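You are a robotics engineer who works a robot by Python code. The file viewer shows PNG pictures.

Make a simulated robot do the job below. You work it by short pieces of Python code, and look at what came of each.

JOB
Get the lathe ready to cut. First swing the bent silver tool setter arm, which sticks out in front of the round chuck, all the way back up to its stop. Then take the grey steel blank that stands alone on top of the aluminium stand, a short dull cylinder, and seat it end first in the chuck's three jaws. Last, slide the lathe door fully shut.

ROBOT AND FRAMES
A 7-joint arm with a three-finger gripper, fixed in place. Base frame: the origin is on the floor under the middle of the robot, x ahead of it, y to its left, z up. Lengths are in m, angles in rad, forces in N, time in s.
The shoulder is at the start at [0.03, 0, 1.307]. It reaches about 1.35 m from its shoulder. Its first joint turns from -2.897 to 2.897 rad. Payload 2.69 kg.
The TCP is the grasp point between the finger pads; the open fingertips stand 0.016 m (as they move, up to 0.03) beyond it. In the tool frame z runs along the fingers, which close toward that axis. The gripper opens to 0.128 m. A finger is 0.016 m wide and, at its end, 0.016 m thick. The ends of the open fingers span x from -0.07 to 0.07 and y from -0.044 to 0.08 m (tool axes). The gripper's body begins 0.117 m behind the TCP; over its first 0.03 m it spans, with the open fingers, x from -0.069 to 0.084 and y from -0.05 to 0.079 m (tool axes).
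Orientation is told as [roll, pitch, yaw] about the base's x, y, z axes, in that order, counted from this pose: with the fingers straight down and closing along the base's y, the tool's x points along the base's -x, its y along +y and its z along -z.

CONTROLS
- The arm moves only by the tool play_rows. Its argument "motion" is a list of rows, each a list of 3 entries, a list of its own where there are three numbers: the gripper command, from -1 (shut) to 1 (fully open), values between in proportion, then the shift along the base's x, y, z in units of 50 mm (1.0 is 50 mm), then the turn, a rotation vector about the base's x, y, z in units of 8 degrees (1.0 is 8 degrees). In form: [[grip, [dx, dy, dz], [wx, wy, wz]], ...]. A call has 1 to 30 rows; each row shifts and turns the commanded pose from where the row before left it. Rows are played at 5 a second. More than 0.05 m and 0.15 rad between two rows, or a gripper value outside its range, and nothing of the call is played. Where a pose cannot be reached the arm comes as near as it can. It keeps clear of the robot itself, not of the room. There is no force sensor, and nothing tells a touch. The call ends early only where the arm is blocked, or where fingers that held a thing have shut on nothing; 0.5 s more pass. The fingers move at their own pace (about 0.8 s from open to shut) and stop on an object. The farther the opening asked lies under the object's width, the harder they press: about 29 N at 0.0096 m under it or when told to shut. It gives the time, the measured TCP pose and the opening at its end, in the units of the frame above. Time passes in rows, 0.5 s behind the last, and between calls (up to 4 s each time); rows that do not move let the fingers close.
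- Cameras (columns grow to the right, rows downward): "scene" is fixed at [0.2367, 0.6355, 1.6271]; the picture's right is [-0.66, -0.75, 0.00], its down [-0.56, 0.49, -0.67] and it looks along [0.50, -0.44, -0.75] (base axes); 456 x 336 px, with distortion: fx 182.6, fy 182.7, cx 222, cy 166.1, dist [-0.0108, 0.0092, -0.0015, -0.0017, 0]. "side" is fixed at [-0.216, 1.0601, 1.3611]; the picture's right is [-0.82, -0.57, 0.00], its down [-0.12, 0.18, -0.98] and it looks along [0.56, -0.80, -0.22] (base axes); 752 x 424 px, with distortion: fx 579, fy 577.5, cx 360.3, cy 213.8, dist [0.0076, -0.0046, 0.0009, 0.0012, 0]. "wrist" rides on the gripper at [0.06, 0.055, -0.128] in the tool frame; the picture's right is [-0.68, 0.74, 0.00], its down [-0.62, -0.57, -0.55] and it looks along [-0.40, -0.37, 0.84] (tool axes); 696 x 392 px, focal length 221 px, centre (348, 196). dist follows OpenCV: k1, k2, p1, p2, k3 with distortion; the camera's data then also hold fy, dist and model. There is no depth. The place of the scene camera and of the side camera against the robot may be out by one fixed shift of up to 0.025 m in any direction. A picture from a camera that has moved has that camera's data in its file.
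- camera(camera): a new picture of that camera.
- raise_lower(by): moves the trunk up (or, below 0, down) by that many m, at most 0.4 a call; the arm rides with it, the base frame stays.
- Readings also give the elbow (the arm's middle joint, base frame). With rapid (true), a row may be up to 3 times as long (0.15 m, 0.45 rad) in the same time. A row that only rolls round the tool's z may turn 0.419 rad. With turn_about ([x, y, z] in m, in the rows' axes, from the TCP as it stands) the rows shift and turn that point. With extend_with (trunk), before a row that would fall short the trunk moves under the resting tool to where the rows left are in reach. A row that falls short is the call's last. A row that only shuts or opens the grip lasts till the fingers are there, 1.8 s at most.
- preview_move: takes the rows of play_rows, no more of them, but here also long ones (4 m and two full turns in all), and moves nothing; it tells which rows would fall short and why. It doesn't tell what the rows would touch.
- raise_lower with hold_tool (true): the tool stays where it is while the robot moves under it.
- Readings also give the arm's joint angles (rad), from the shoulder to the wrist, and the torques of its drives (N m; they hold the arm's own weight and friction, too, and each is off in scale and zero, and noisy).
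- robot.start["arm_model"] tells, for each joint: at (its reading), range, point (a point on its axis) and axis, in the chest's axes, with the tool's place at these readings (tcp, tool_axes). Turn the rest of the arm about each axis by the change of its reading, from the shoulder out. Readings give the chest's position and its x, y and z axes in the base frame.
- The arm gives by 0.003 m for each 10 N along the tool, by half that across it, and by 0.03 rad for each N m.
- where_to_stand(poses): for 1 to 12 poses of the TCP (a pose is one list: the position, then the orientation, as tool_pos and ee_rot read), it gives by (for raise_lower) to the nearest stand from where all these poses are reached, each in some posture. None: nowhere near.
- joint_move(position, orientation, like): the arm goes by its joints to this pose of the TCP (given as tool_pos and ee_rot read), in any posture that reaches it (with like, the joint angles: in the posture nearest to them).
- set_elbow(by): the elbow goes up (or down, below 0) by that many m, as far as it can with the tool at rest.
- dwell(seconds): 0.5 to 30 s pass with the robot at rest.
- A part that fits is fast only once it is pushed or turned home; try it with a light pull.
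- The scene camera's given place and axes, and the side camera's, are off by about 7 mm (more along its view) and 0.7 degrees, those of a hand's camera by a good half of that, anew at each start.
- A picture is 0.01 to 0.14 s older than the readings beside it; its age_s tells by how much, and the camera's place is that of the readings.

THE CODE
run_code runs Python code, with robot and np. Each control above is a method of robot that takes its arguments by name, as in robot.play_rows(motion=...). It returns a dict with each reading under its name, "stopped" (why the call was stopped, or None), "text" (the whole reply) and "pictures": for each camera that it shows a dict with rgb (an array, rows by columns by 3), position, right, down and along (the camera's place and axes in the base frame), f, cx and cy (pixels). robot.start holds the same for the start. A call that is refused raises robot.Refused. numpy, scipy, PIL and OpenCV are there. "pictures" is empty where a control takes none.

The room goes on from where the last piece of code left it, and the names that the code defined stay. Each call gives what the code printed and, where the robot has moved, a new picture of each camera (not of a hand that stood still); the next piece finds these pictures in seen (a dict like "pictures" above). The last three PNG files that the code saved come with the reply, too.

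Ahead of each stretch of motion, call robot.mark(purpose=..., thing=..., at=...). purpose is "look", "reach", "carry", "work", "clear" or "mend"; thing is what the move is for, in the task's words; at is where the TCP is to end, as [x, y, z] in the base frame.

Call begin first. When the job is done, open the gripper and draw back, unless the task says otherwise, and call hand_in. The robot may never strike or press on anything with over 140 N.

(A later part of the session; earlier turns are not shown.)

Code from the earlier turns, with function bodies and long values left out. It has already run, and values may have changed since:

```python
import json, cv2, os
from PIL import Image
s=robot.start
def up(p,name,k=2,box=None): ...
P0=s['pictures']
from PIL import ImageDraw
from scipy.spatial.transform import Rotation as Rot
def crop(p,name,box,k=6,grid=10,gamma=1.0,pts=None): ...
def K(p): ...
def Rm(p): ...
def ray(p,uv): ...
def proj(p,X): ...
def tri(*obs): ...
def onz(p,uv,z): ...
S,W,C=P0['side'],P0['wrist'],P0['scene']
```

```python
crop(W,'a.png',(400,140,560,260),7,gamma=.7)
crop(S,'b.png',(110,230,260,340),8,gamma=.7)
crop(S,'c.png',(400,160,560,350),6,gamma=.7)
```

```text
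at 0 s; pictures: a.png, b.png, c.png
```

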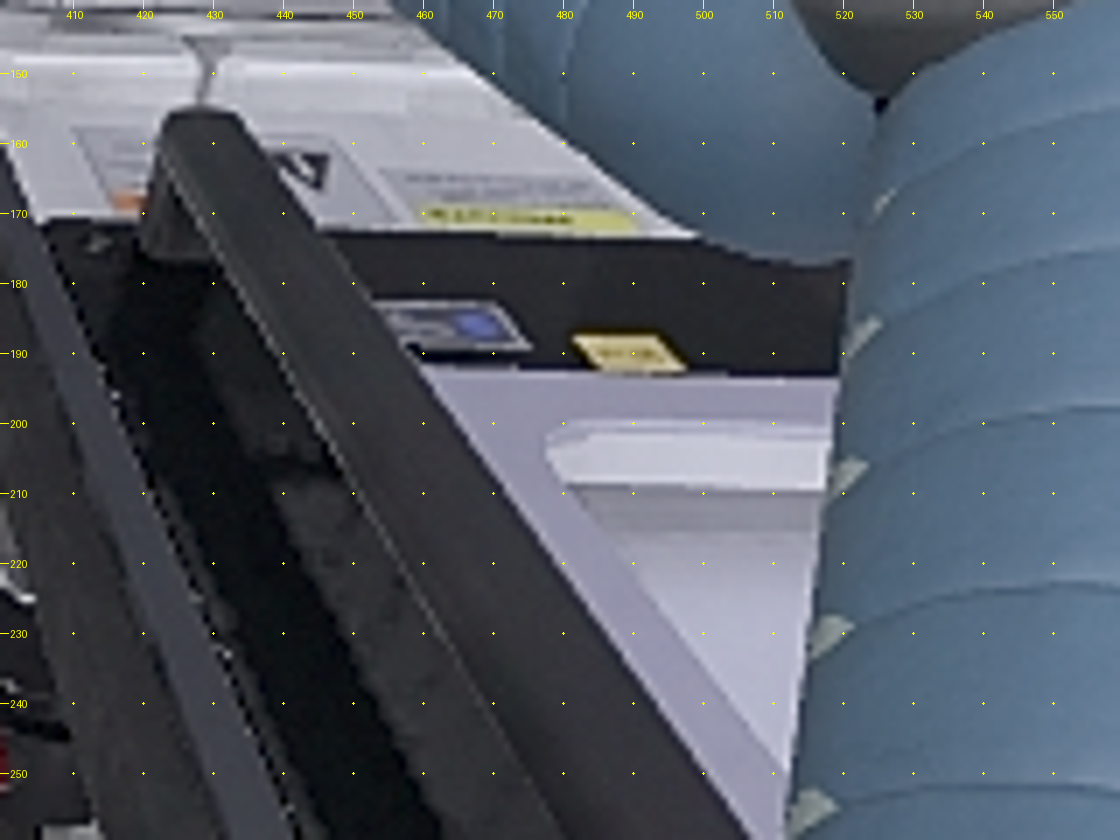

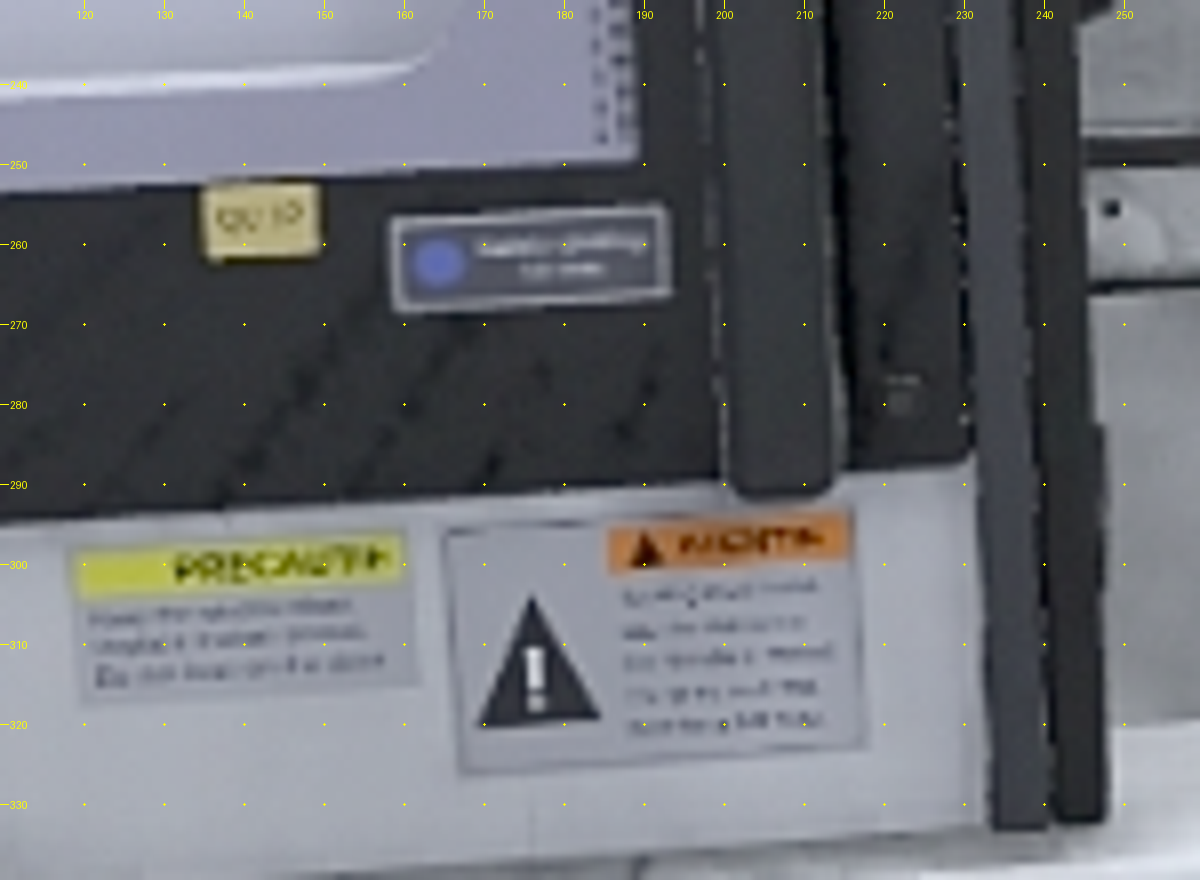

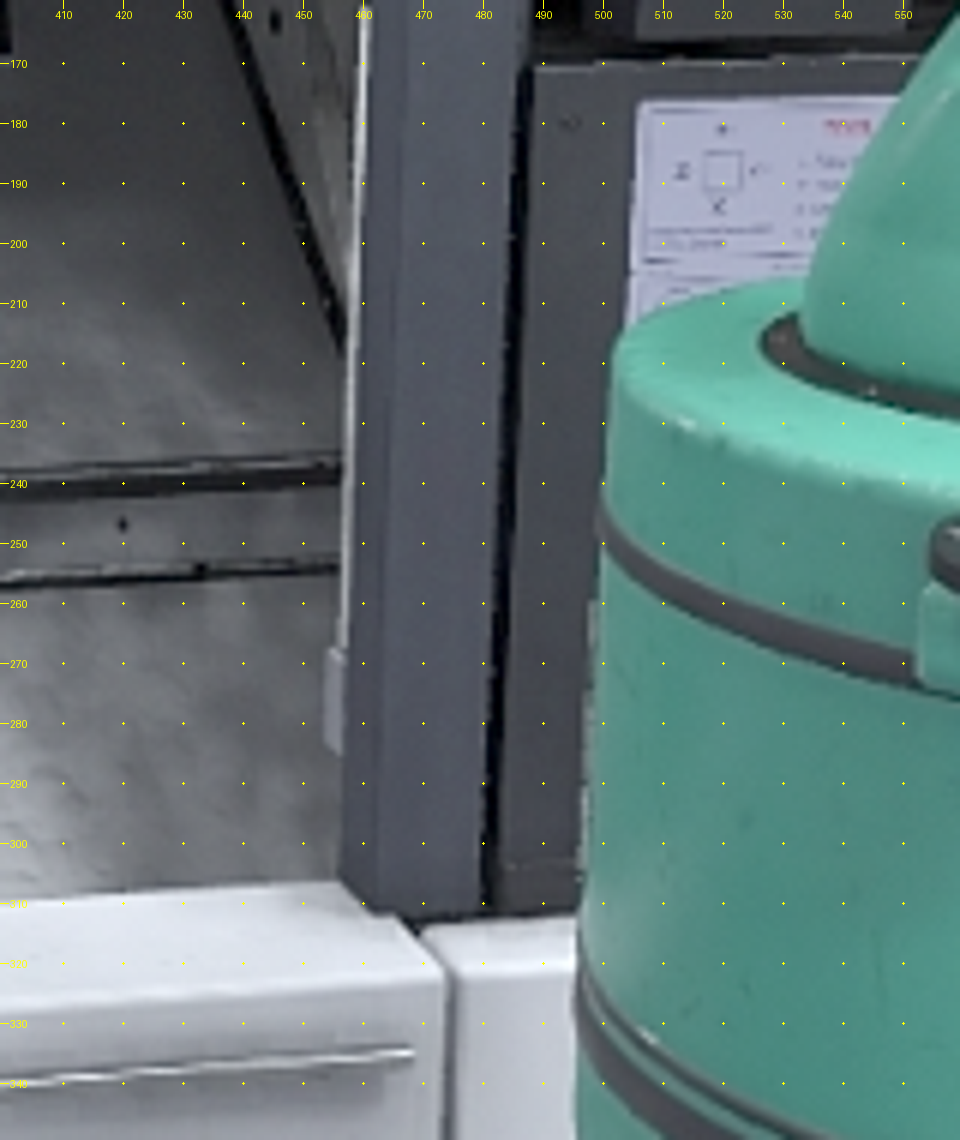

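```python
from scipy.optimize import least_squares
R0=np.diag([-1.,1,-1])
def Rtool(rpy): return Rot.from_euler('xyz',rpy).as_matrix()@R0
def rpy_of(R): return Rot.from_matrix(R@R0.T).as_euler('xyz')
IM={'S':('side',S),'W':('wrist',W),'C':('scene',C)}
OBS={
'yel':{'S':(142.2,257.1),'W':(489.3,190),'C':(184.8,137.4)},
'blue':{'S':(164.2,262.4),'W':(467.6,186),'C':(194,139.8)},
'prec':{'S':(139.5,300.3),'W':(474.6,170.6),'C':(185.3,151.2)},
'excl':{'S':(176.3,314.2),'W':(443,163.2),'C':(199.5,157)},
'screw':{'S':(222.3,278.5),'W':(413.3,174.3),'C':(217.8,147.5)},
'blanktop':{'S':(182.7,348.6),'W':(467.2,40.4),'C':(200.5,196.6)},
'slot1':{'S':(201,351.3),'W':(435.3,90),'C':(208,184.7)},
'seam':{'S':(474,321),'W':(206.5,140),'C':(321.3,172.5)},
'corner':{'W':(125.5,137.5),'C':(364.5,174.3)},
'corner2':{'W':(132.5,151.7),'C':(361,168)},
'cornerb':{'W':(212,101.8),'C':(326.5,215.8)},
'seamb':{'W':(260.5,104),'C':(295.3,214.3)},
'basescrew':{'W':(241.8,74),'C':(306.3,223.8)},
'red':{'W':(268,73),'C':(290.6,234.5)},
'pedal':{'W':(327.8,74),'C':(252.8,233.5)},
'paper':{'S':(505.8,176.3),'C':(368.5,114.4)},
'paperb':{'W':(129.5,189.8),'C':(352.2,139.6)},
'dot':{'S':(336.3,251.3),'W':(306.3,253.8),'C':(267,118.8)},
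'nip':{'S':(247,144.3),'W':(388.7,344)},
'tip':{'S':(330.5,147.3),'W':(294,349.3),'C':(274,70.5)},
}
tp=np.array(s['tool_pos']);Rt=Rtool(s['ee_rot'])
FT=np.array([[0,.072,.016],[-.0624,-.036,.016],[.0624,-.036,.016]])
KN=[(tp+Rt@FT[0],{'S':(283.5,112),'C':(256.2,108.7)}),(tp+Rt@FT[1],{'S':(296.3,109.7),'C':(262.5,91)}),(tp+Rt@FT[2],{'S':(342.6,110.7),'C':(292.5,105)})]
for X,o in KN: print(proj(S,X),proj(C,X),proj(W,X),o)
CI={'side':0,'scene':1,'wrist':2}
def corr(p,kind,x):
    c=x[6*CI[kind]:6*CI[kind]+6]; q=dict(p); R=Rm(p)
    u,_,vt=np.linalg.svd(R);R=u@vt
    R2=Rot.from_rotvec(c[3:]).as_matrix()@R
    q['right'],q['down'],q['along']=R2
    q['position']=np.array(p['position'])+R.T@c[:3]
    return q
def BA(verbose=True):
    names=list(OBS)
    X0=[tri(*[(IM[k][1],v) for k,v in OBS[n].items()])[0] for n in names]
    sig=np.array([.015]*3+[.01]*3+[.015]*3+[.01]*3+[.003]*3+[.006]*3)
    def res(x):
        cam={k:corr(p,kind,x) for k,(kind,p) in IM.items()}
        r=[x[:18]/sig]
        for i,n in enumerate(names):
            for k,v in OBS[n].items(): r.append((proj(cam[k],x[18+3*i:21+3*i])[0]-v)/.5)
        for X,o in KN:
            for k,v in o.items(): r.append((proj(cam[k],X)[0]-v)/.7)
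        return np.concatenate(r)
    r=least_squares(res,np.r_[np.zeros(18),np.ravel(X0)],loss='soft_l1',x_scale=.01)
    x=r.x; PT={n:x[18+3*i:21+3*i] for i,n in enumerate(names)}
    if verbose:
        print(x[:18].reshape(3,6),r.cost)
        for n in names: print(n,PT[n],[np.round(proj(corr(IM[k][1],IM[k][0],x),PT[n])[0]-v,1).tolist() for k,v in OBS[n].items()])
    return x[:18],PT
cal,PT=BA()
```

```text
[[283.3671 107.6112]] [[256.6637 109.6256]] [[436.2662 113.9816]] {'S': (283.5, 112), 'C': (256.2, 108.7)}
[[295.8413 105.4478]] [[263.7331  91.8261]] [[366.9575 248.797 ]] {'S': (296.3, 109.7), 'C': (262.5, 91)}
[[342.854  106.6754]] [[293.4895 105.7333]] [[250.8796 154.6375]] {'S': (342.6, 110.7), 'C': (292.5, 105)}
[[ 0.0028 -0.0088 -0.0041  0.0005  0.0018  0.0019]
 [-0.0021  0.003  -0.0095  0.0048 -0.0043 -0.0012]
 [ 0.0035  0.0002  0.0026  0.0068 -0.0032 -0.0011]] 8.161038545516146
yel [0.9763 0.2662 0.9635] [[-0.3, -0.2], [-0.3, -0.2], [0.1, -0.1]]
blue [0.9409 0.2306 0.9472] [[-0.1, -0.1], [-0.1, 0.0], [0.0, 0.1]]
prec [0.9848 0.277  0.8544] [[-0.0, -0.0], [-0.0, 0.0], [0.0, 0.1]]
excl [0.9242 0.2192 0.813 ] [[-0.1, -0.1], [-0.2, -0.1], [-0.0, -0.0]]
screw [0.842  0.1372 0.899 ] [[0.2, 0.0], [0.3, 0.1], [-0.0, 0.2]]
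blanktop [0.6601 0.4041 0.8669] [[0.0, 0.1], [0.0, -0.1], [-0.1, -0.3]]
slot1 [0.7218 0.3118 0.8073] [[0.0, -0.1], [0.1, 0.1], [0.0, 0.7]]
seam [ 0.3647 -0.3118  0.7475] [[0.3, -0.1], [0.4, -0.1], [-0.0, -0.2]]
corner [ 0.1763 -0.5101  0.7386] [[-0.1, 0.1], [-0.3, 0.2]]
corner2 [ 0.213  -0.5403  0.7447] [[-0.1, 0.1], [-0.2, 0.2]]
cornerb [ 0.1737 -0.5016  0.1817] [[-0.2, 0.0], [-0.5, 0.1]]
seamb [ 0.3578 -0.3176  0.1792] [[0.0, -0.0], [0.0, -0.0]]
basescrew [ 0.2449 -0.2091  0.3385] [[0.1, -0.0], [0.2, -0.0]]
red [ 0.2826 -0.1915  0.0857] [[0.2, -0.0], [0.4, -0.0]]
pedal [0.5054 0.0436 0.0781] [[0.1, 0.0], [0.1, 0.0]]
paper [ 0.3418 -0.4221  1.1294] [[-0.1, 0.1], [0.1, -0.0]]
paperb [ 0.3371 -0.4204  0.9732] [[0.1, -0.1], [0.2, -0.2]]
dot [ 0.8988 -0.4023  0.8303] [[0.1, -0.0], [0.1, -0.0], [-0.1, -0.1]]
nip [ 1.0328 -0.1497  1.1965] [[0.3, 0.2], [0.3, 0.1]]
tip [ 0.9206 -0.4018  1.173 ] [[-0.4, 0.1], [-0.2, -0.0], [0.3, -0.1]]
at 0 s; pictures: none, as the robot has not moved
```

```python
Sc,Wc,Cc=corr(S,'side',cal),corr(W,'wrist',cal),corr(C,'scene',cal)
def yawline(p,a,b):
    n=np.cross(ray(p,a)[1],ray(p,b)[1]); d=np.cross(n,[0,0,1]); return np.degrees(np.arctan(d[1]/d[0]))
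print(yawline(Wc,(233,171.5),(386,176.3)),yawline(Wc,(212,101.8),(419,110.3)),yawline(Sc,(248,320),(456,306.5)),yawline(Cc,(217,209.8),(326.5,215.8)),yawline(Cc,(227.5,155),(314,158.7)))
def setL(deg):
    global RL
    a=np.radians(deg); RL=np.array([[-np.cos(a),-np.sin(a),0],[np.sin(a),-np.cos(a),0],[0,0,1]])
setL(45)
def L(X): return np.asarray(X)@RL.T
def B(X): return np.asarray(X)@RL
def triL(*o):
    X,e=tri(*o); return L(X),[a.tolist() for a in e]
def onL(p,uv,ax,val):
    o,d=ray(p,uv);o,d=L(o),L(d);return o+d*(val-o[ax])/d[ax]
for n in PT: print(n,L(PT[n]))
print('tcp',L(tp),'cams',L(Sc['position']),L(Wc['position']),L(Cc['position']))
print('collar',triL((Sc,(328.5,166)),(Wc,(301,313)),(Cc,(272,85))))
print('root',triL((Sc,(248,223)),(Wc,(386,248))))
print('bend',triL((Sc,(321,184)),(Wc,(315,278)),(Cc,(267,99))))
print('handle bottom',triL((Sc,(207,291.5)),(Wc,(428.5,155)),(Cc,(211.3,155))))
print('door edge bottom',triL((Sc,(248,332.3)),(Wc,(386.5,153.2)),(Cc,(226.5,164.5))))
print('door strip bottom',triL((Sc,(233,333.3)),(Wc,(396.5,152.5)),(Cc,(221.5,164.7))))
print('jamb',triL((Sc,(456.5,306.5)),(Cc,(314.5,159))),triL((Sc,(462,312)),(Cc,(317,164.5))))
crop(S,'a.png',(330,10,480,190),6,gamma=.55)
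crop(W,'b.png',(140,290,290,392),8,gamma=.5)
crop(C,'c.png',(280,0,390,110),9,gamma=.55)
```

```text
45.41756985575672 45.26205070890617 44.780430780518216 45.15749581162142 45.35642108533314
yel [-0.8786  0.5021  0.9635]
blue [-0.8284  0.5023  0.9472]
prec [-0.8923  0.5005  0.8544]
excl [-0.8085  0.4984  0.813 ]
screw [-0.6924  0.4984  0.899 ]
blanktop [-0.7525  0.181   0.8669]
slot1 [-0.7309  0.2899  0.8073]
seam [-0.0374  0.4783  0.7475]
corner [0.236  0.4854 0.7386]
corner2 [0.2314 0.5327 0.7447]
cornerb [0.2318 0.4775 0.1817]
seamb [-0.0284  0.4776  0.1792]
basescrew [-0.0253  0.321   0.3385]
red [-0.0644  0.3353  0.0857]
pedal [-0.3882  0.3266  0.0781]
paper [0.0568 0.5401 1.1294]
paperb [0.0589 0.5356 0.9732]
dot [-0.3511  0.92    0.8303]
nip [-0.6245  0.8361  1.1965]
tip [-0.3669  0.9351  1.173 ]
tcp [-0.4921  0.2885  1.3336] cams [-0.5945 -0.9049  1.3706] [-0.4907  0.2089  1.4582] [-0.6182 -0.2907  1.6322]
collar (array([-0.3864,  0.8241,  1.1291]), [[-0.1, -0.1], [-0.6, 0.5], [-0.2, 0.3]])
root (array([-0.629 ,  0.7047,  0.9892]), [[0.1, 0.0], [0.1, 0.0]])
bend (array([-0.4224,  0.7167,  1.0938]), [[-0.5, -0.5], [-1.6, 0.6], [-0.5, 0.5]])
handle bottom (array([-0.7256,  0.4435,  0.8881]), [[0.2, -0.4], [0.1, 0.5], [-0.0, 0.3]])
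door edge bottom (array([-0.6369,  0.4988,  0.752 ]), [[-0.3, -0.3], [0.1, 0.4], [0.2, 0.3]])
door strip bottom (array([-0.6711,  0.494 ,  0.7538]), [[0.9, -0.2], [0.4, 0.3], [-0.1, 0.2]])
jamb (array([-0.0447,  0.6004,  0.7412]), [[-0.0, 0.0], [0.0, -0.0]]) (array([-0.0475,  0.5437,  0.7478]), [[0.4, -0.2], [-0.2, 0.0]])
at 0 s; pictures: a.png, b.png, c.png
```

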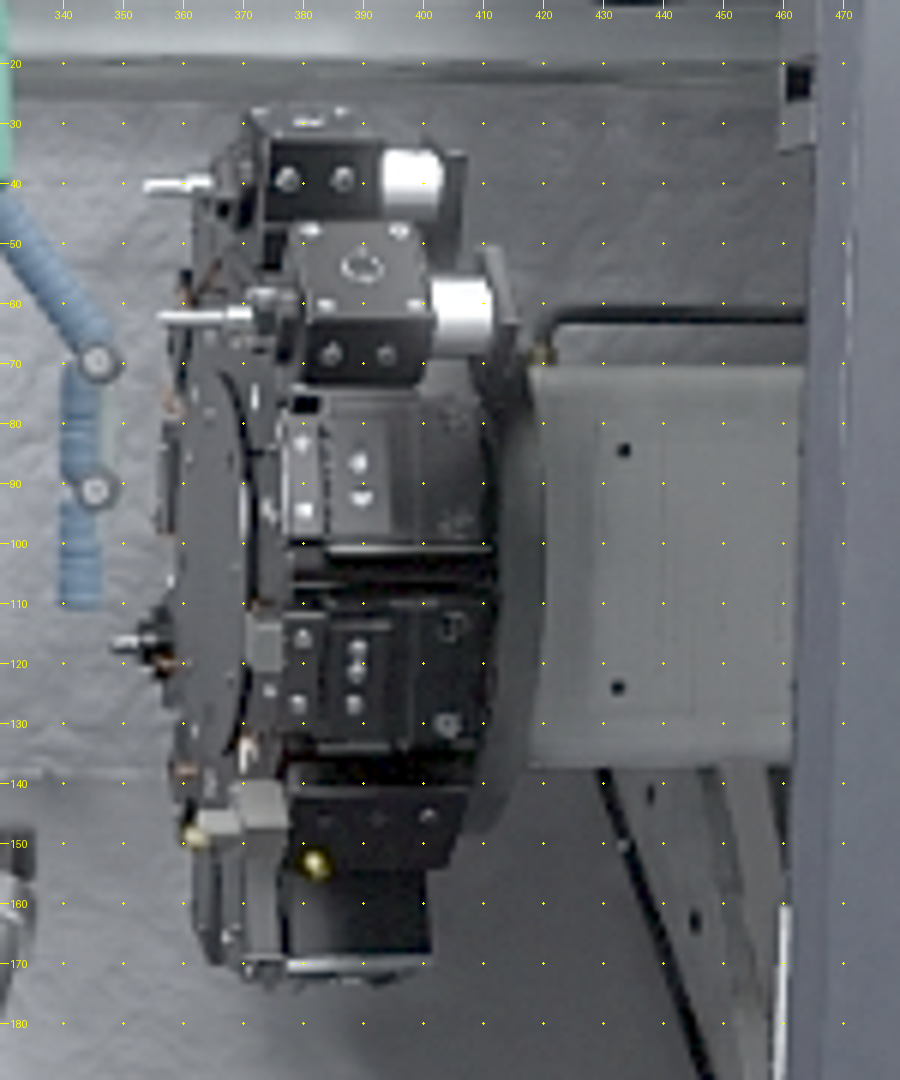

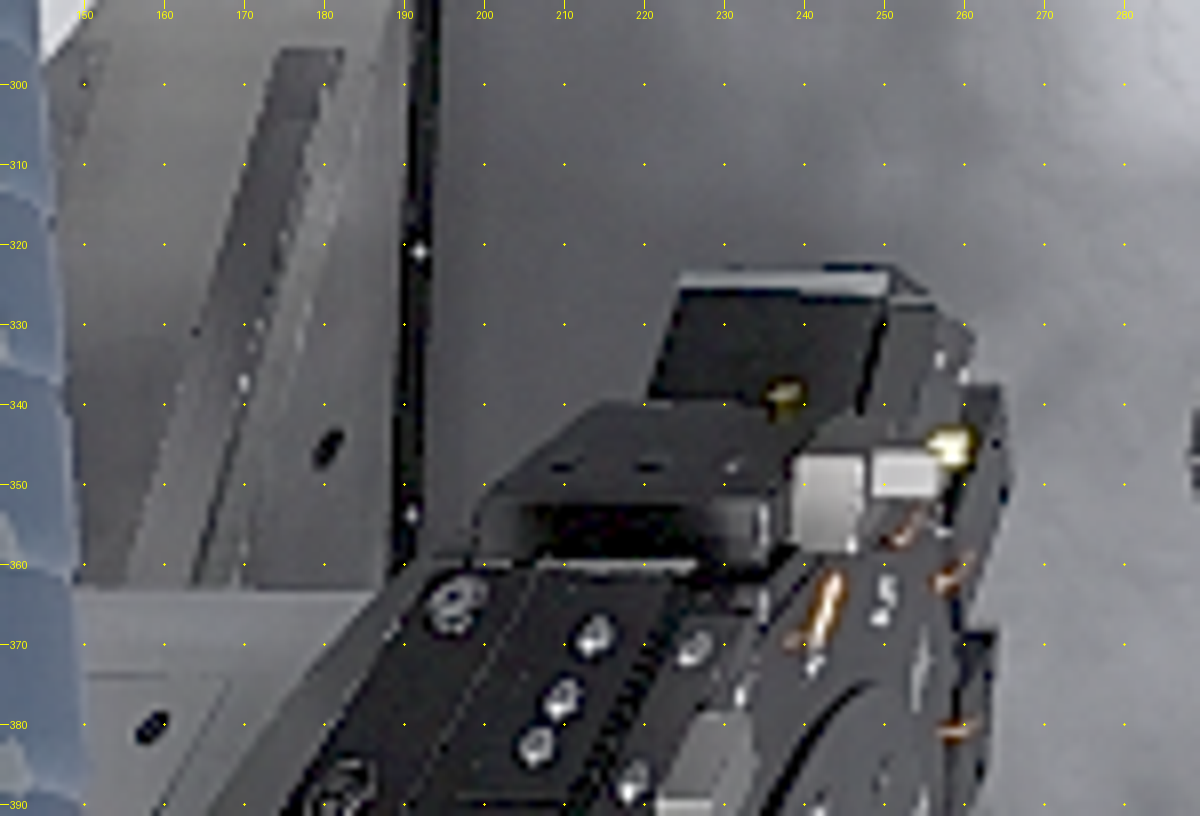

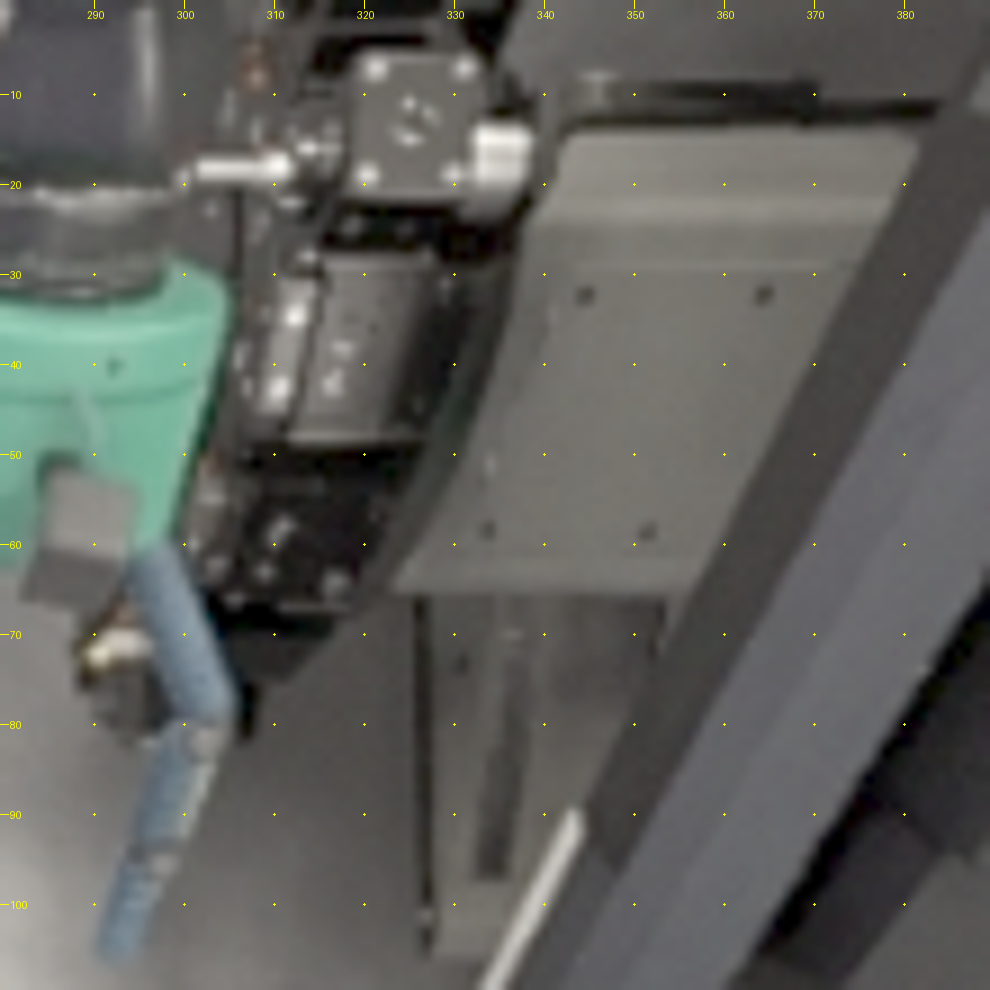

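```python
print('turret insert',triL((Sc,(361.8,148.8)),(Wc,(258.3,345)),(Cc,(290.3,72.2))))
print('turret brass',triL((Sc,(382,153.2)),(Wc,(237.5,338.8))))
print('turret low',triL((Sc,(401.5,170.5)),(Wc,(224.5,324.5))))
print('turret screw',triL((Sc,(388.5,126.7)),(Wc,(213.8,369)),(Cc,(309,63))))
print('turret drill',triL((Sc,(356,62)),(Cc,(301.5,18.3))))
print('turret hole',triL((Sc,(432.5,124)),(Wc,(158.5,380.3)),(Cc,(333.8,58.4))))
AM=s['arm_model'];AT=np.array(AM['at']);RG=np.array(AM['range'])
def fk(q,cz=1.3074):
    R=np.eye(3);t=np.array([0,0,cz]);P=[]
    for i in range(7):
        p=np.array(AM['point'][i]);a=np.array(AM['axis'][i]);a=a/np.linalg.norm(a)
        P.append(R@p+t)
        Ri=Rot.from_rotvec(a*(q[i]-AT[i])).as_matrix()
        t=t+R@(p-Ri@p);R=R@Ri
    return R@np.array(AM['tcp'])+t,R@np.array(AM['tool_axes']).T,np.array(P)
def ik(p,R,q0,cz=1.3074):
    def r(q):
        a,b,_=fk(q,cz)
        return np.r_[(a-p)*100,Rot.from_matrix(b@R.T).as_rotvec()*30,(q-q0)*.1]
    o=least_squares(r,np.clip(q0,RG[:,0]+1e-3,RG[:,1]-1e-3),bounds=(RG[:,0],RG[:,1]))
    return o.x,np.linalg.norm(o.fun[:6])
q0=np.array(s['joint angles'])
print(fk(q0))
r=robot.preview_move(motion=[[1,[0,-1,-1],[0,0,0]]]);print(r)
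```

```text
turret insert (array([-0.2657,  0.9277,  1.1674]), [[-0.2, 0.0], [0.3, 0.3], [0.2, 0.1]])
turret brass (array([-0.1991,  0.9274,  1.1518]), [[-0.1, 0.1], [-0.2, 0.1]])
turret low (array([-0.1185,  0.9816,  1.0859]), [[0.2, -0.1], [0.2, -0.1]])
turret screw (array([-0.1896,  0.8783,  1.2405]), [[-0.1, 0.0], [-0.0, -0.2], [0.0, -0.1]])
turret drill (array([-0.2894,  0.9028,  1.4366]), [[-0.3, 0.2], [0.2, -0.1]])
turret hole (array([-0.0227,  0.9588,  1.2416]), [[-0.1, 0.1], [-0.1, 0.2], [0.1, -0.0]])
(array([0.5512, 0.1425, 1.333 ]), array([[-1.    , -0.0001, -0.0003],
       [-0.0001,  1.    , -0.0001],
       [ 0.0003, -0.0001, -1.    ]]), array([[ 0.0299,  0.    ,  1.1297],
       [ 0.0299, -0.0001,  1.3077],
       [ 0.0248, -0.0014,  1.5832],
       [ 0.1133,  0.0228,  1.847 ],
       [ 0.2692,  0.0654,  1.798 ],
       [ 0.5512,  0.1425,  1.613 ],
       [ 0.5512,  0.1425,  1.543 ]]))
{'stopped': None, 'text': 'every row is in reach', 'every row is in reach': '', 'pictures': {}}
at 0 s; pictures: scene, wrist, side
```

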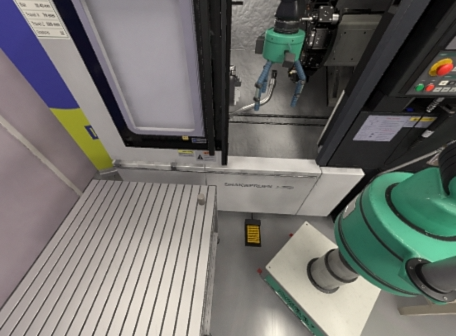

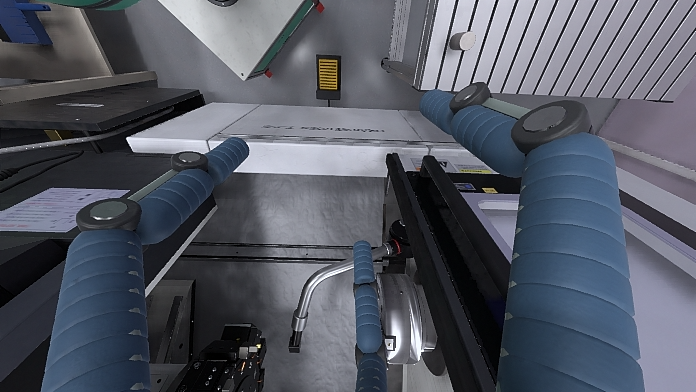

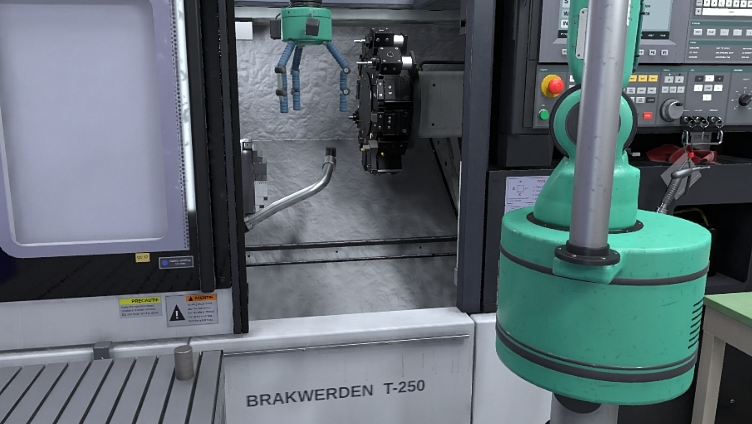

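```python
def cam(name,n=1):
    ps=[robot.camera(camera=name)['pictures'][name] for i in range(n)]
    p=dict(ps[0]);p['rgb']=np.round(np.mean([a['rgb'] for a in ps],0)).astype(np.uint8);return p
Wa=cam('wrist',6)
print(np.abs(Wa['rgb'].astype(float)-W['rgb']).mean(),Wa['position'])
crop(Wa,'a.png',(368,205,428,285),14,gamma=.45)
crop(Wa,'b.png',(368,260,448,380),9,gamma=1)
```

```text
3.0945465830010166 [0.4911 0.1977 1.4603]
at 0 s; pictures: a.png, b.png
```

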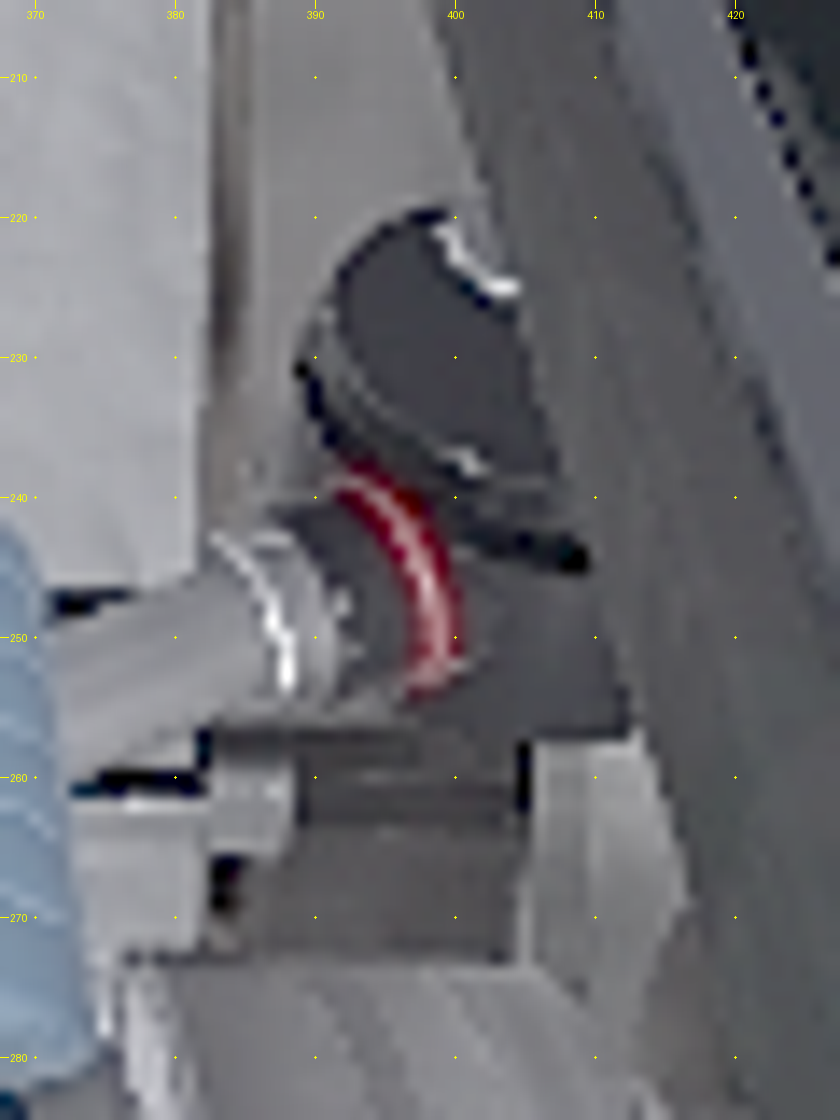

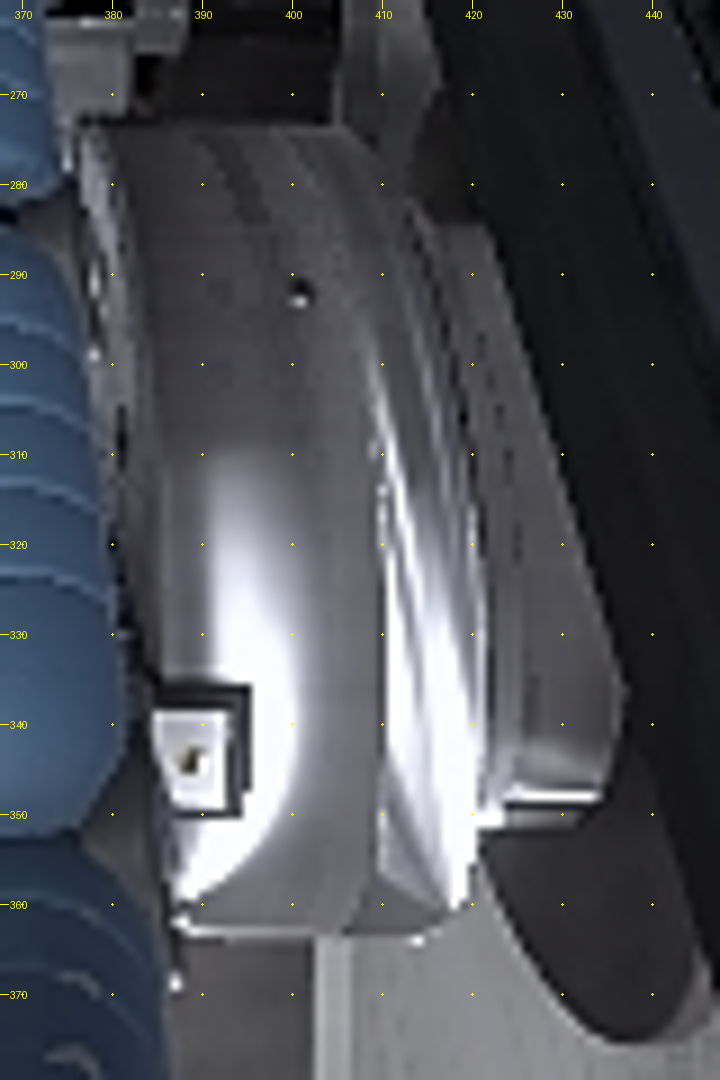

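```python
def nrm(v): v=np.array(v,float);return v/np.linalg.norm(v)
Yv=np.array([0,1.,0])
HUB=np.array([-.68,.705,.955]);G0=np.array([-.475,.712,1.07]);T0=nrm([.9,.04,.42])
def rotH(th): return Rot.from_rotvec(-Yv*np.radians(th)).as_matrix()
def spose(th,beta,gam,roll,back=0):
    Rh=rotH(th);t=Rh@T0;g=HUB+Rh@(G0-HUB)
    y0=nrm(Yv-t*(t@Yv));tan=np.cross(t,y0)
    b,c=np.radians([beta,gam])
    z=np.cos(c)*(np.cos(b)*y0+np.sin(b)*tan)-np.sin(c)*t
    x=nrm(t-z*(t@z));R=np.c_[x,np.cross(z,x),z]@Rot.from_euler('z',roll,degrees=True).as_matrix()
    return g-back*z,R
def BR(R): return RL.T@R
for roll in (0,60,-60):
    q=np.array([-.1,.2,.6,1.8,0,-.9,-2.]);print('roll',roll)
    for th,be,bk in((0,0,.1),(0,0,0),(30,28,0),(60,55,0)):
        p,R=spose(th,be,20,roll,bk);q,e=ik(B(p),BR(R),q)
        print(p,R[:,2],q,round(e,3),'cam',p+R@[.06,.055,-.128],'elb',L(fk(q)[2][3]))
```

```text
roll 0
[-0.4406  0.6195  1.0861] [-0.3439  0.9252 -0.1605] [ 0.0244  0.3494  0.8255  1.8527  0.4149 -1.305  -2.0248] 0.0 cam [-0.323   0.5238  1.0802] elb [-0.2735  0.2862  1.6314]
[-0.475  0.712  1.07 ] [-0.3439  0.9252 -0.1605] [ 0.0938  0.4785  0.7572  1.6783  0.357  -1.1954 -2.0583] 0.0 cam [-0.3574  0.6164  1.0642] elb [-0.2774  0.3307  1.6005]
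[-0.56    0.712   1.1571] [-0.5765  0.8153 -0.0544] [ 0.101   0.4253  0.7043  1.666   0.0746 -1.1711 -2.6171] 0.0 cam [-0.423   0.6538  1.1864] elb [-0.2626  0.3172  1.6358]
[-0.6771  0.712   1.19  ] [-0.7984  0.5248 -0.2952] [ 0.1136  0.4473  0.541   1.5624 -0.4686 -0.7215 -2.7884] 0.0 cam [-0.5555  0.7039  1.2804] elb [-0.2539  0.3139  1.6702]
roll 60
[-0.4406  0.6195  1.0861] [-0.3439  0.9252 -0.1605] [ 0.0244  0.3001  0.9001  1.8049  0.4176 -1.2843 -0.9871] 0.0 cam [-0.3778  0.4944  1.0277] elb [-0.2657  0.2779  1.6289]
[-0.475  0.712  1.07 ] [-0.3439  0.9252 -0.1605] [ 0.0938  0.4354  0.8311  1.6283  0.3597 -1.1773 -1.0184] 0.0 cam [-0.4122  0.5869  1.0116] elb [-0.2715  0.3236  1.5973]
[-0.56    0.712   1.1571] [-0.5765  0.8153 -0.0544] [ 0.1011  0.3834  0.7779  1.6163  0.0751 -1.1532 -1.5713] 0.0 cam [-0.4366  0.6389  1.1076] elb [-0.2574  0.3108  1.6318]
[-0.6771  0.712   1.19  ] [-0.7984  0.5248 -0.2952] [ 0.1137  0.4126  0.6078  1.5173 -0.4756 -0.7099 -1.7321] 0.0 cam [-0.5262  0.7057  1.2045] elb [-0.2507  0.3099  1.666 ]
roll -60
[-0.4406  0.6195  1.0861] [-0.3439  0.9252 -0.1605] [ 0.0248  0.9187 -0.1445  2.4086  0.401  -1.4487 -3.002 ] 0.228 cam [-0.3418  0.5305  1.1591] elb [-0.327   0.3427  1.6406]
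[-0.475  0.712  1.07 ] [-0.3439  0.9252 -0.1605] [ 0.1033  0.9866 -0.1618  2.2211  0.3143 -1.3246 -3.002 ] 1.651 cam [-0.3762  0.623   1.1431] elb [-0.3128  0.3804  1.6138]
[-0.56    0.712   1.1571] [-0.5765  0.8153 -0.0544] [ 0.2786  0.9176 -0.4538  2.2116 -0.5615 -0.8662 -3.002 ] 16.167 cam [-0.4726  0.6225  1.2429] elb [-0.2067  0.3554  1.7016]
[-0.6771  0.712   1.19  ] [-0.7984  0.5248 -0.2952] [ 0.1558  0.9136 -0.4538  1.9067 -1.2695 -0.4573 -3.002 ] 10.766 cam [-0.6042  0.643   1.3037] elb [-0.2453  0.3289  1.7031]
at 0 s; pictures: none, as the robot has not moved
```

```python
# obstacles as boxes in the lathe frame
BOX={'door':([-1.4,.49,.75],[-.635,.60,2.0]),'handle':([-.745,.44,.88],[-.705,.5,1.9]),'jamb':([-.05,.53,.7],[.6,.62,2.0]),'sill':([-1.5,.475,0],[.24,.605,.75]),
'stand':([-1.5,-.6,0],[-.68,.295,.808]),'turret':([-.27,.87,1.2],[-.08,1.3,1.56]),'turret2':([-.27,.92,1.145],[-.08,1.3,1.2]),'turret3':([-.24,.97,1.08],[-.1,1.2,1.15]),
'chuck':([-.72,.77,.98],[-.61,1.0,1.21]),'panel':([.05,.38,1.15],[.8,.6,1.9])}
def dbox(P,b): return np.linalg.norm(np.maximum(0,np.maximum(np.array(b[0])-P,P-np.array(b[1]))),axis=-1)
def handsph(p,R,gap=.128):
    r=gap/2+.008;o=[]
    for a in np.radians([90,210,330]):
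        u=np.array([np.cos(a),np.sin(a),0])
        for z,rr,rad in((.02,r,.009),(0,r,.009),(-.025,r+.005,.011),(-.07,r+.005,.011)): o.append((u*rr+[0,0,z],rad))
    o+=[([0,0,-.14],.064),([0,0,-.18],.064),([0,0,-.23],.045),([0,0,-.28],.055),([.06,.055,-.14],.028),([-.066,.025,-.15],.028)]
    return np.array([p+R@np.array(a) for a,_ in o]),np.array([b for _,b in o])
def clear(p,R,gap=.128,q=None,cz=1.3074,skip=()):
    P,r=handsph(p,R,gap)
    if q is not None:
        J=L(fk(q,cz)[2])
        for a,b in((2,3),(3,4),(4,5)):
            for t in np.linspace(0,1,6): P=np.vstack([P,J[a]*(1-t)+J[b]*t]);r=np.r_[r,.055]
    d={k:(dbox(P,b)-r).min() for k,b in BOX.items() if k not in skip};k=min(d,key=d.get);return k,round(d[k],3)
pp,Rp=spose(0,0,22,60,.11)
qp,e=ik(B(pp),BR(Rp),np.array([0.02,.25,.75,1.95,.4,-1.3,-1]))
print(qp)
for t in np.linspace(0,1,11):
    q=q0+(qp-q0)*t;p,R,_=fk(q);print(L(p),RL@R[:,2],clear(L(p),RL@R,q=q))
```

```text
[ 0.042   0.3479  0.795   1.9054  0.3622 -1.3083 -0.9592]
[-0.4906  0.289   1.333 ] [ 0.0003 -0.0001 -1.    ] ('door', np.float64(0.162))
[-0.5294  0.324   1.2853] [-0.1324  0.0513 -0.9899] ('door', np.float64(0.116))
[-0.56    0.3619  1.2426] [-0.2525  0.1207 -0.96  ] ('door', np.float64(0.066))
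[-0.581   0.402   1.2051] [-0.3544  0.2076 -0.9117] ('door', np.float64(0.021))
[-0.5912  0.4433  1.1728] [-0.4333  0.3094 -0.8465] ('door', np.float64(0.0))
[-0.59    0.4843  1.1456] [-0.4858  0.4217 -0.7656] ('door', np.float64(0.002))
[-0.5774  0.5229  1.1236] [-0.5102  0.5385 -0.6706] ('door', np.float64(0.008))
[-0.554  0.557  1.107] [-0.5071  0.6528 -0.5627] ('door', np.float64(0.023))
[-0.5209  0.5845  1.0957] [-0.4796  0.7575 -0.443 ] ('door', np.float64(0.056))
[-0.4801  0.6033  1.0898] [-0.4326  0.8456 -0.3128] ('door', np.float64(0.099))
[-0.434   0.6118  1.0891] [-0.373   0.9114 -0.1741] ('door', np.float64(0.148))
at 0 s; pictures: none, as the robot has not moved
```

```python
cur=dict(s)
def pose(): return L(np.array(cur['tool_pos'])),RL@Rtool(cur['ee_rot'])
def gcmd(gap): return float(np.clip(gap/.128*2-1,-1,1))
def mkrows(poses,grips,start=None):
    p,R=start or pose();rows=[]
    if np.isscalar(grips): grips=[grips]*len(poses)
    for (p2,R2),g in zip(poses,grips):
        d=B(p2-p)/.05;w=B(Rot.from_matrix(R2@R.T).as_rotvec())/np.radians(8)
        rows.append([float(g),d.tolist(),w.tolist()]);p,R=p2,R2
    return rows
def rstat(rows): return len(rows),round(max(np.linalg.norm(r[1]) for r in rows)*.05,4),round(max(np.linalg.norm(r[2]) for r in rows)*np.radians(8),3)
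LOG=[]
def upd(r):
    global cur
    cur=r;LOG.append({k:v for k,v in r.items() if k!='pictures'});p,R=pose()
    print('stopped',r['stopped'],'t',r['time_s'],'L',p,'z',R[:,2],'gap',r['finger_gap'],'\n q',r['joint angles'],'tau',r['joint torques'],'elbowL',L(np.array(r['elbow'])),'cz',r['chest position'][2])
def play(rows,**k):
    r=robot.play_rows(motion=rows,**k);upd(r);return r
def sm(t): t=np.clip(t,0,1);return t*t*(3-2*t)
def ease(n,a=.25):
    t=(np.arange(n)+.5)/n;v=np.minimum(1,np.minimum(t,1-t)/a);return np.cumsum(v)/v.sum()
pp,Rp=spose(0,0,25,60,.11)
qp,e=ik(B(pp),BR(Rp),np.array([0.02,.25,.75,1.95,.4,-1.3,-1]));print(qp)
poses=[]
for t in ease(22):
    w=np.full(7,t);w[4]=sm((t-.62)/.38);q=q0+(qp-q0)*w
    q[0]+=.16*np.sin(np.pi*t**.85)
    p,R,_=fk(q);poses.append((L(p),RL@R));print(L(p),RL@R[:,2],clear(L(p),RL@R,q=q),q[4:])
rows=mkrows(poses,1);print(rstat(rows),robot.preview_move(motion=rows)['text'])
```

```text
[ 0.0825  0.3307  0.7904  1.9236  0.2717 -1.282  -0.9431]
[-0.4909  0.2942  1.3302] [-0.0063  0.0037 -1.    ] ('door', np.float64(0.158)) [0.     0.9944 0.2604]
[-0.4928  0.3076  1.3221] [-0.0256  0.0156 -0.9995] ('door', np.float64(0.148)) [0.     0.9567 0.2404]
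[-0.4959  0.3285  1.3089] [-0.057   0.0369 -0.9977] ('door', np.float64(0.134)) [0.     0.8938 0.2072]
[-0.4996  0.3565  1.291 ] [-0.0988  0.0692 -0.9927] ('door', np.float64(0.116)) [0.     0.8058 0.1606]
[-0.5029  0.3907  1.269 ] [-0.1492  0.1144 -0.9822] ('door', np.float64(0.1)) [0.     0.6926 0.1008]
[-0.5049  0.4299  1.2438] [-0.2056  0.1737 -0.9631] ('door', np.float64(0.087)) [0.     0.5542 0.0276]
[-0.5052  0.4657  1.2205] [-0.2567  0.2357 -0.9373] ('door', np.float64(0.084)) [ 0.      0.4159 -0.0455]
[-0.5045  0.4977  1.1992] [-0.3029  0.2985 -0.9051] ('door', np.float64(0.081)) [ 0.      0.2775 -0.1186]
[-0.5033  0.5256  1.1798] [-0.3449  0.3608 -0.8665] ('door', np.float64(0.074)) [ 0.      0.1392 -0.1918]
[-0.5021  0.5492  1.1624] [-0.3836  0.4211 -0.8219] ('door', np.float64(0.075)) [ 0.      0.0008 -0.2649]
[-0.5011  0.5684  1.147 ] [-0.4194  0.4782 -0.7716] ('door', np.float64(0.078)) [ 0.     -0.1375 -0.3381]
[-0.5006  0.5833  1.1336] [-0.453   0.5311 -0.716 ] ('door', np.float64(0.08)) [ 0.     -0.2759 -0.4112]
[-0.5004  0.5938  1.1222] [-0.4848  0.5792 -0.6554] ('door', np.float64(0.081)) [ 0.     -0.4142 -0.4843]
[-0.4983  0.6019  1.1126] [-0.5071  0.6281 -0.5903] ('door', np.float64(0.084)) [ 0.0189 -0.5526 -0.5575]
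[-0.4912  0.6097  1.1049] [-0.5099  0.6842 -0.5214] ('door', np.float64(0.09)) [ 0.0658 -0.6909 -0.6306]
[-0.4788  0.6167  1.0988] [-0.4933  0.7446 -0.4497] ('door', np.float64(0.101)) [ 0.1275 -0.8293 -0.7038]
[-0.4626  0.6213  1.0943] [-0.4634  0.8027 -0.3754] ('door', np.float64(0.117)) [ 0.1908 -0.9676 -0.7769]
[-0.4485  0.6221  1.092 ] [-0.4373  0.8434 -0.3122] ('door', np.float64(0.131)) [ 0.2348 -1.0808 -0.8367]
[-0.4386  0.6204  1.0912] [-0.4218  0.8682 -0.2614] ('door', np.float64(0.142)) [ 0.2591 -1.1689 -0.8833]
[-0.4328  0.6175  1.0911] [-0.416   0.8813 -0.2242] ('door', np.float64(0.149)) [ 0.2691 -1.2317 -0.9165]
[-0.4301  0.6152  1.0913] [-0.4154  0.887  -0.2016] ('door', np.float64(0.152)) [ 0.2715 -1.2695 -0.9365]
[-0.4293  0.6143  1.0913] [-0.4157  0.8886 -0.194 ] ('door', np.float64(0.153)) [ 0.2717 -1.282  -0.9431]
(22, np.float64(0.0466), np.float64(0.107)) every row is in reach
at 0 s; pictures: scene, wrist, side
```

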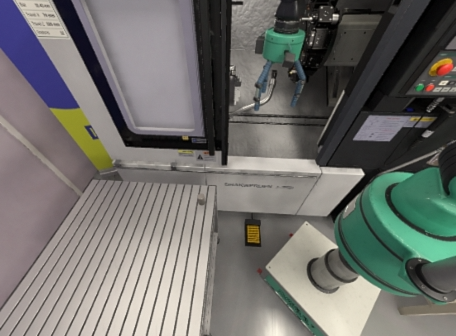

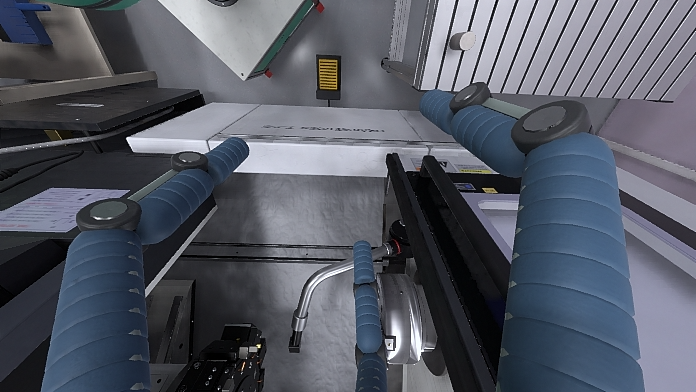

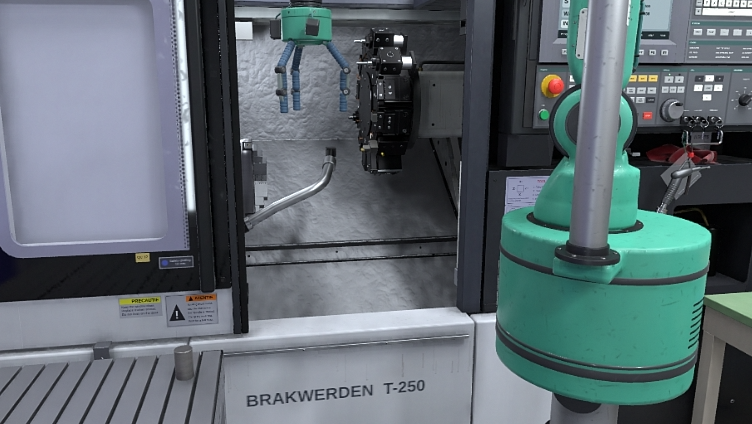

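```python
robot.mark(purpose='reach',thing='tool setter arm',at=B(G0).tolist())
play(rows);print(poses[-1][0])
W1=cam('wrist',4);S1=cam('side',4);C1=cam('scene',4);st1=cur
up(W1,'a.png',2.4)
```

```text
stopped None t 5.0 L [-0.4288  0.6145  1.0913] z [-0.4155  0.889  -0.1925] gap 0.1283 
 q [0.084, 0.318, 0.81, 1.913, 0.272, -1.281, -0.948] tau [-0.92, -33.34, -21.49, -2.0, 0.04, -2.21, -0.36] elbowL [-0.2526  0.2939  1.6445] cz 1.3074
[-0.4293  0.6143  1.0913]
at 5 s; pictures: scene, wrist, side, a.png
```

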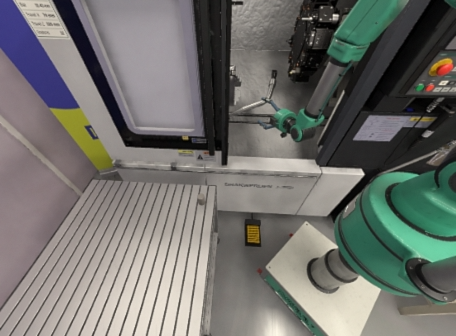

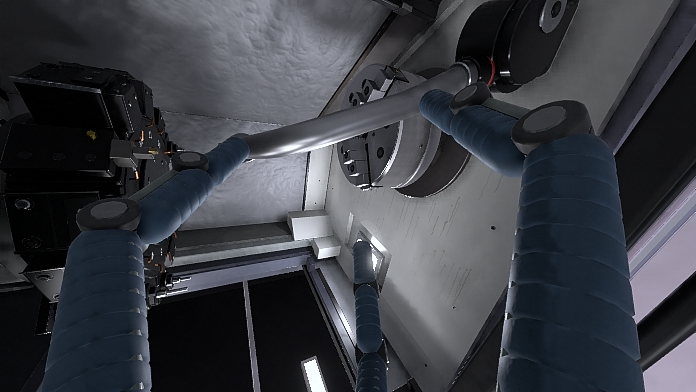

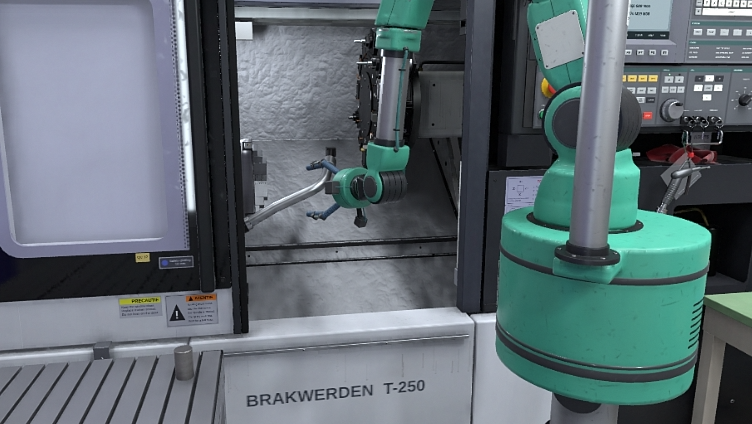

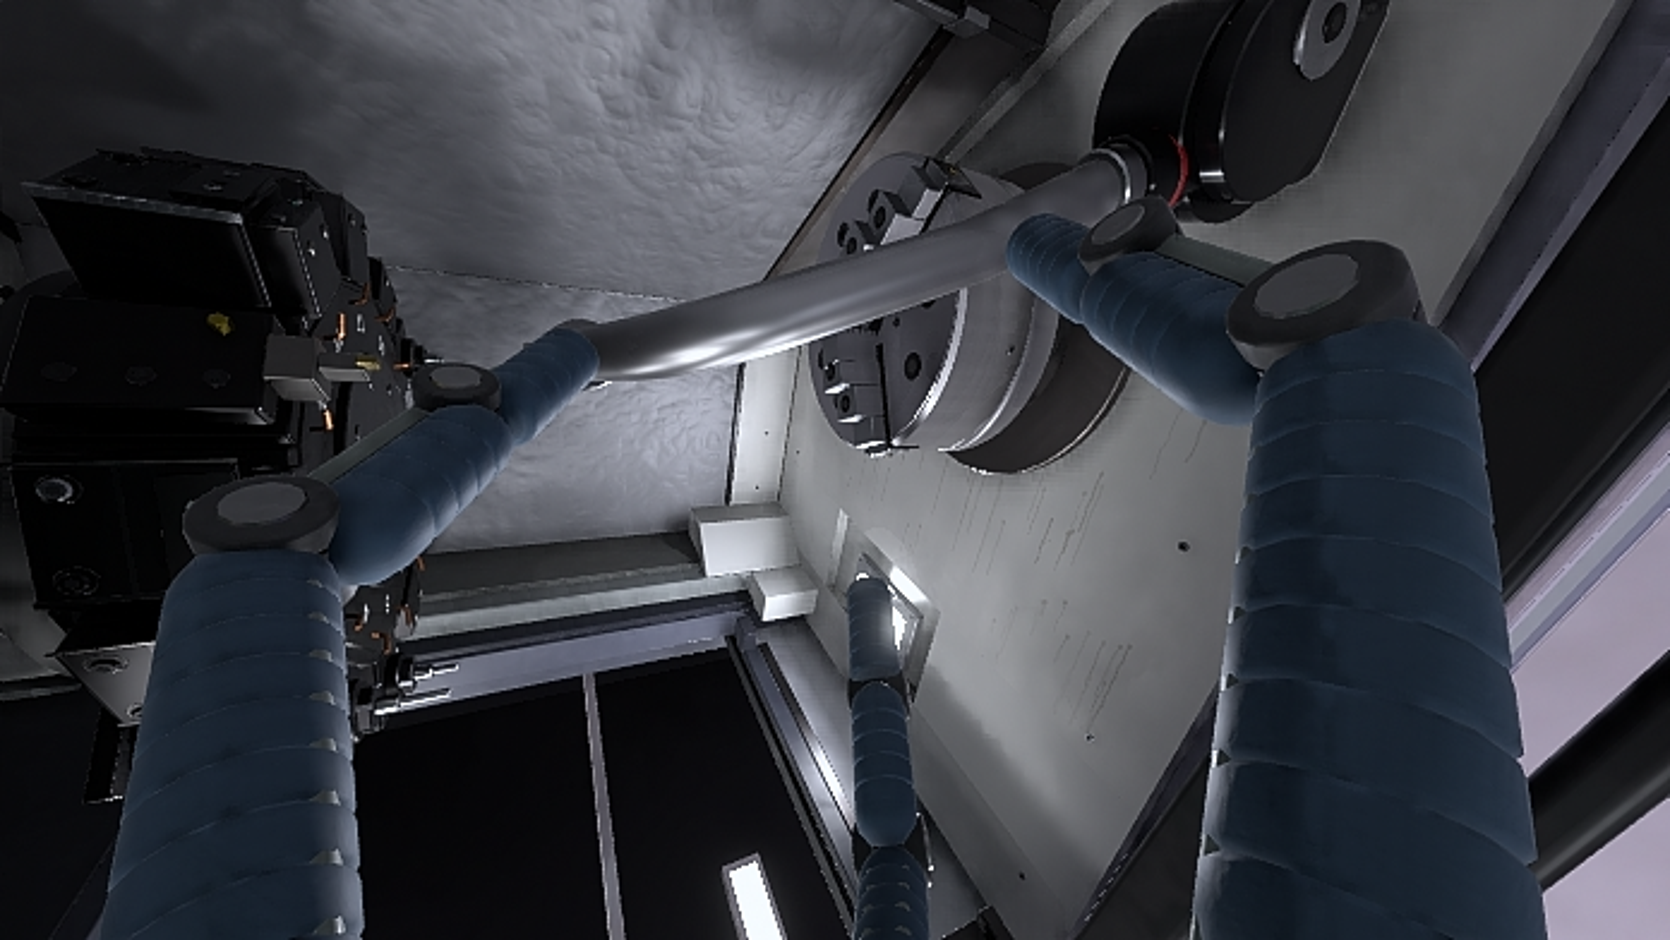

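```python
crop(W1,'a.png',(430,0,590,115),8,gamma=.45)
crop(W1,'b.png',(325,55,475,205),8,gamma=.6)
crop(W1,'c.png',(0,55,200,320),5,gamma=.45)
```

```text
at 5 s; pictures: a.png, b.png, c.png
```

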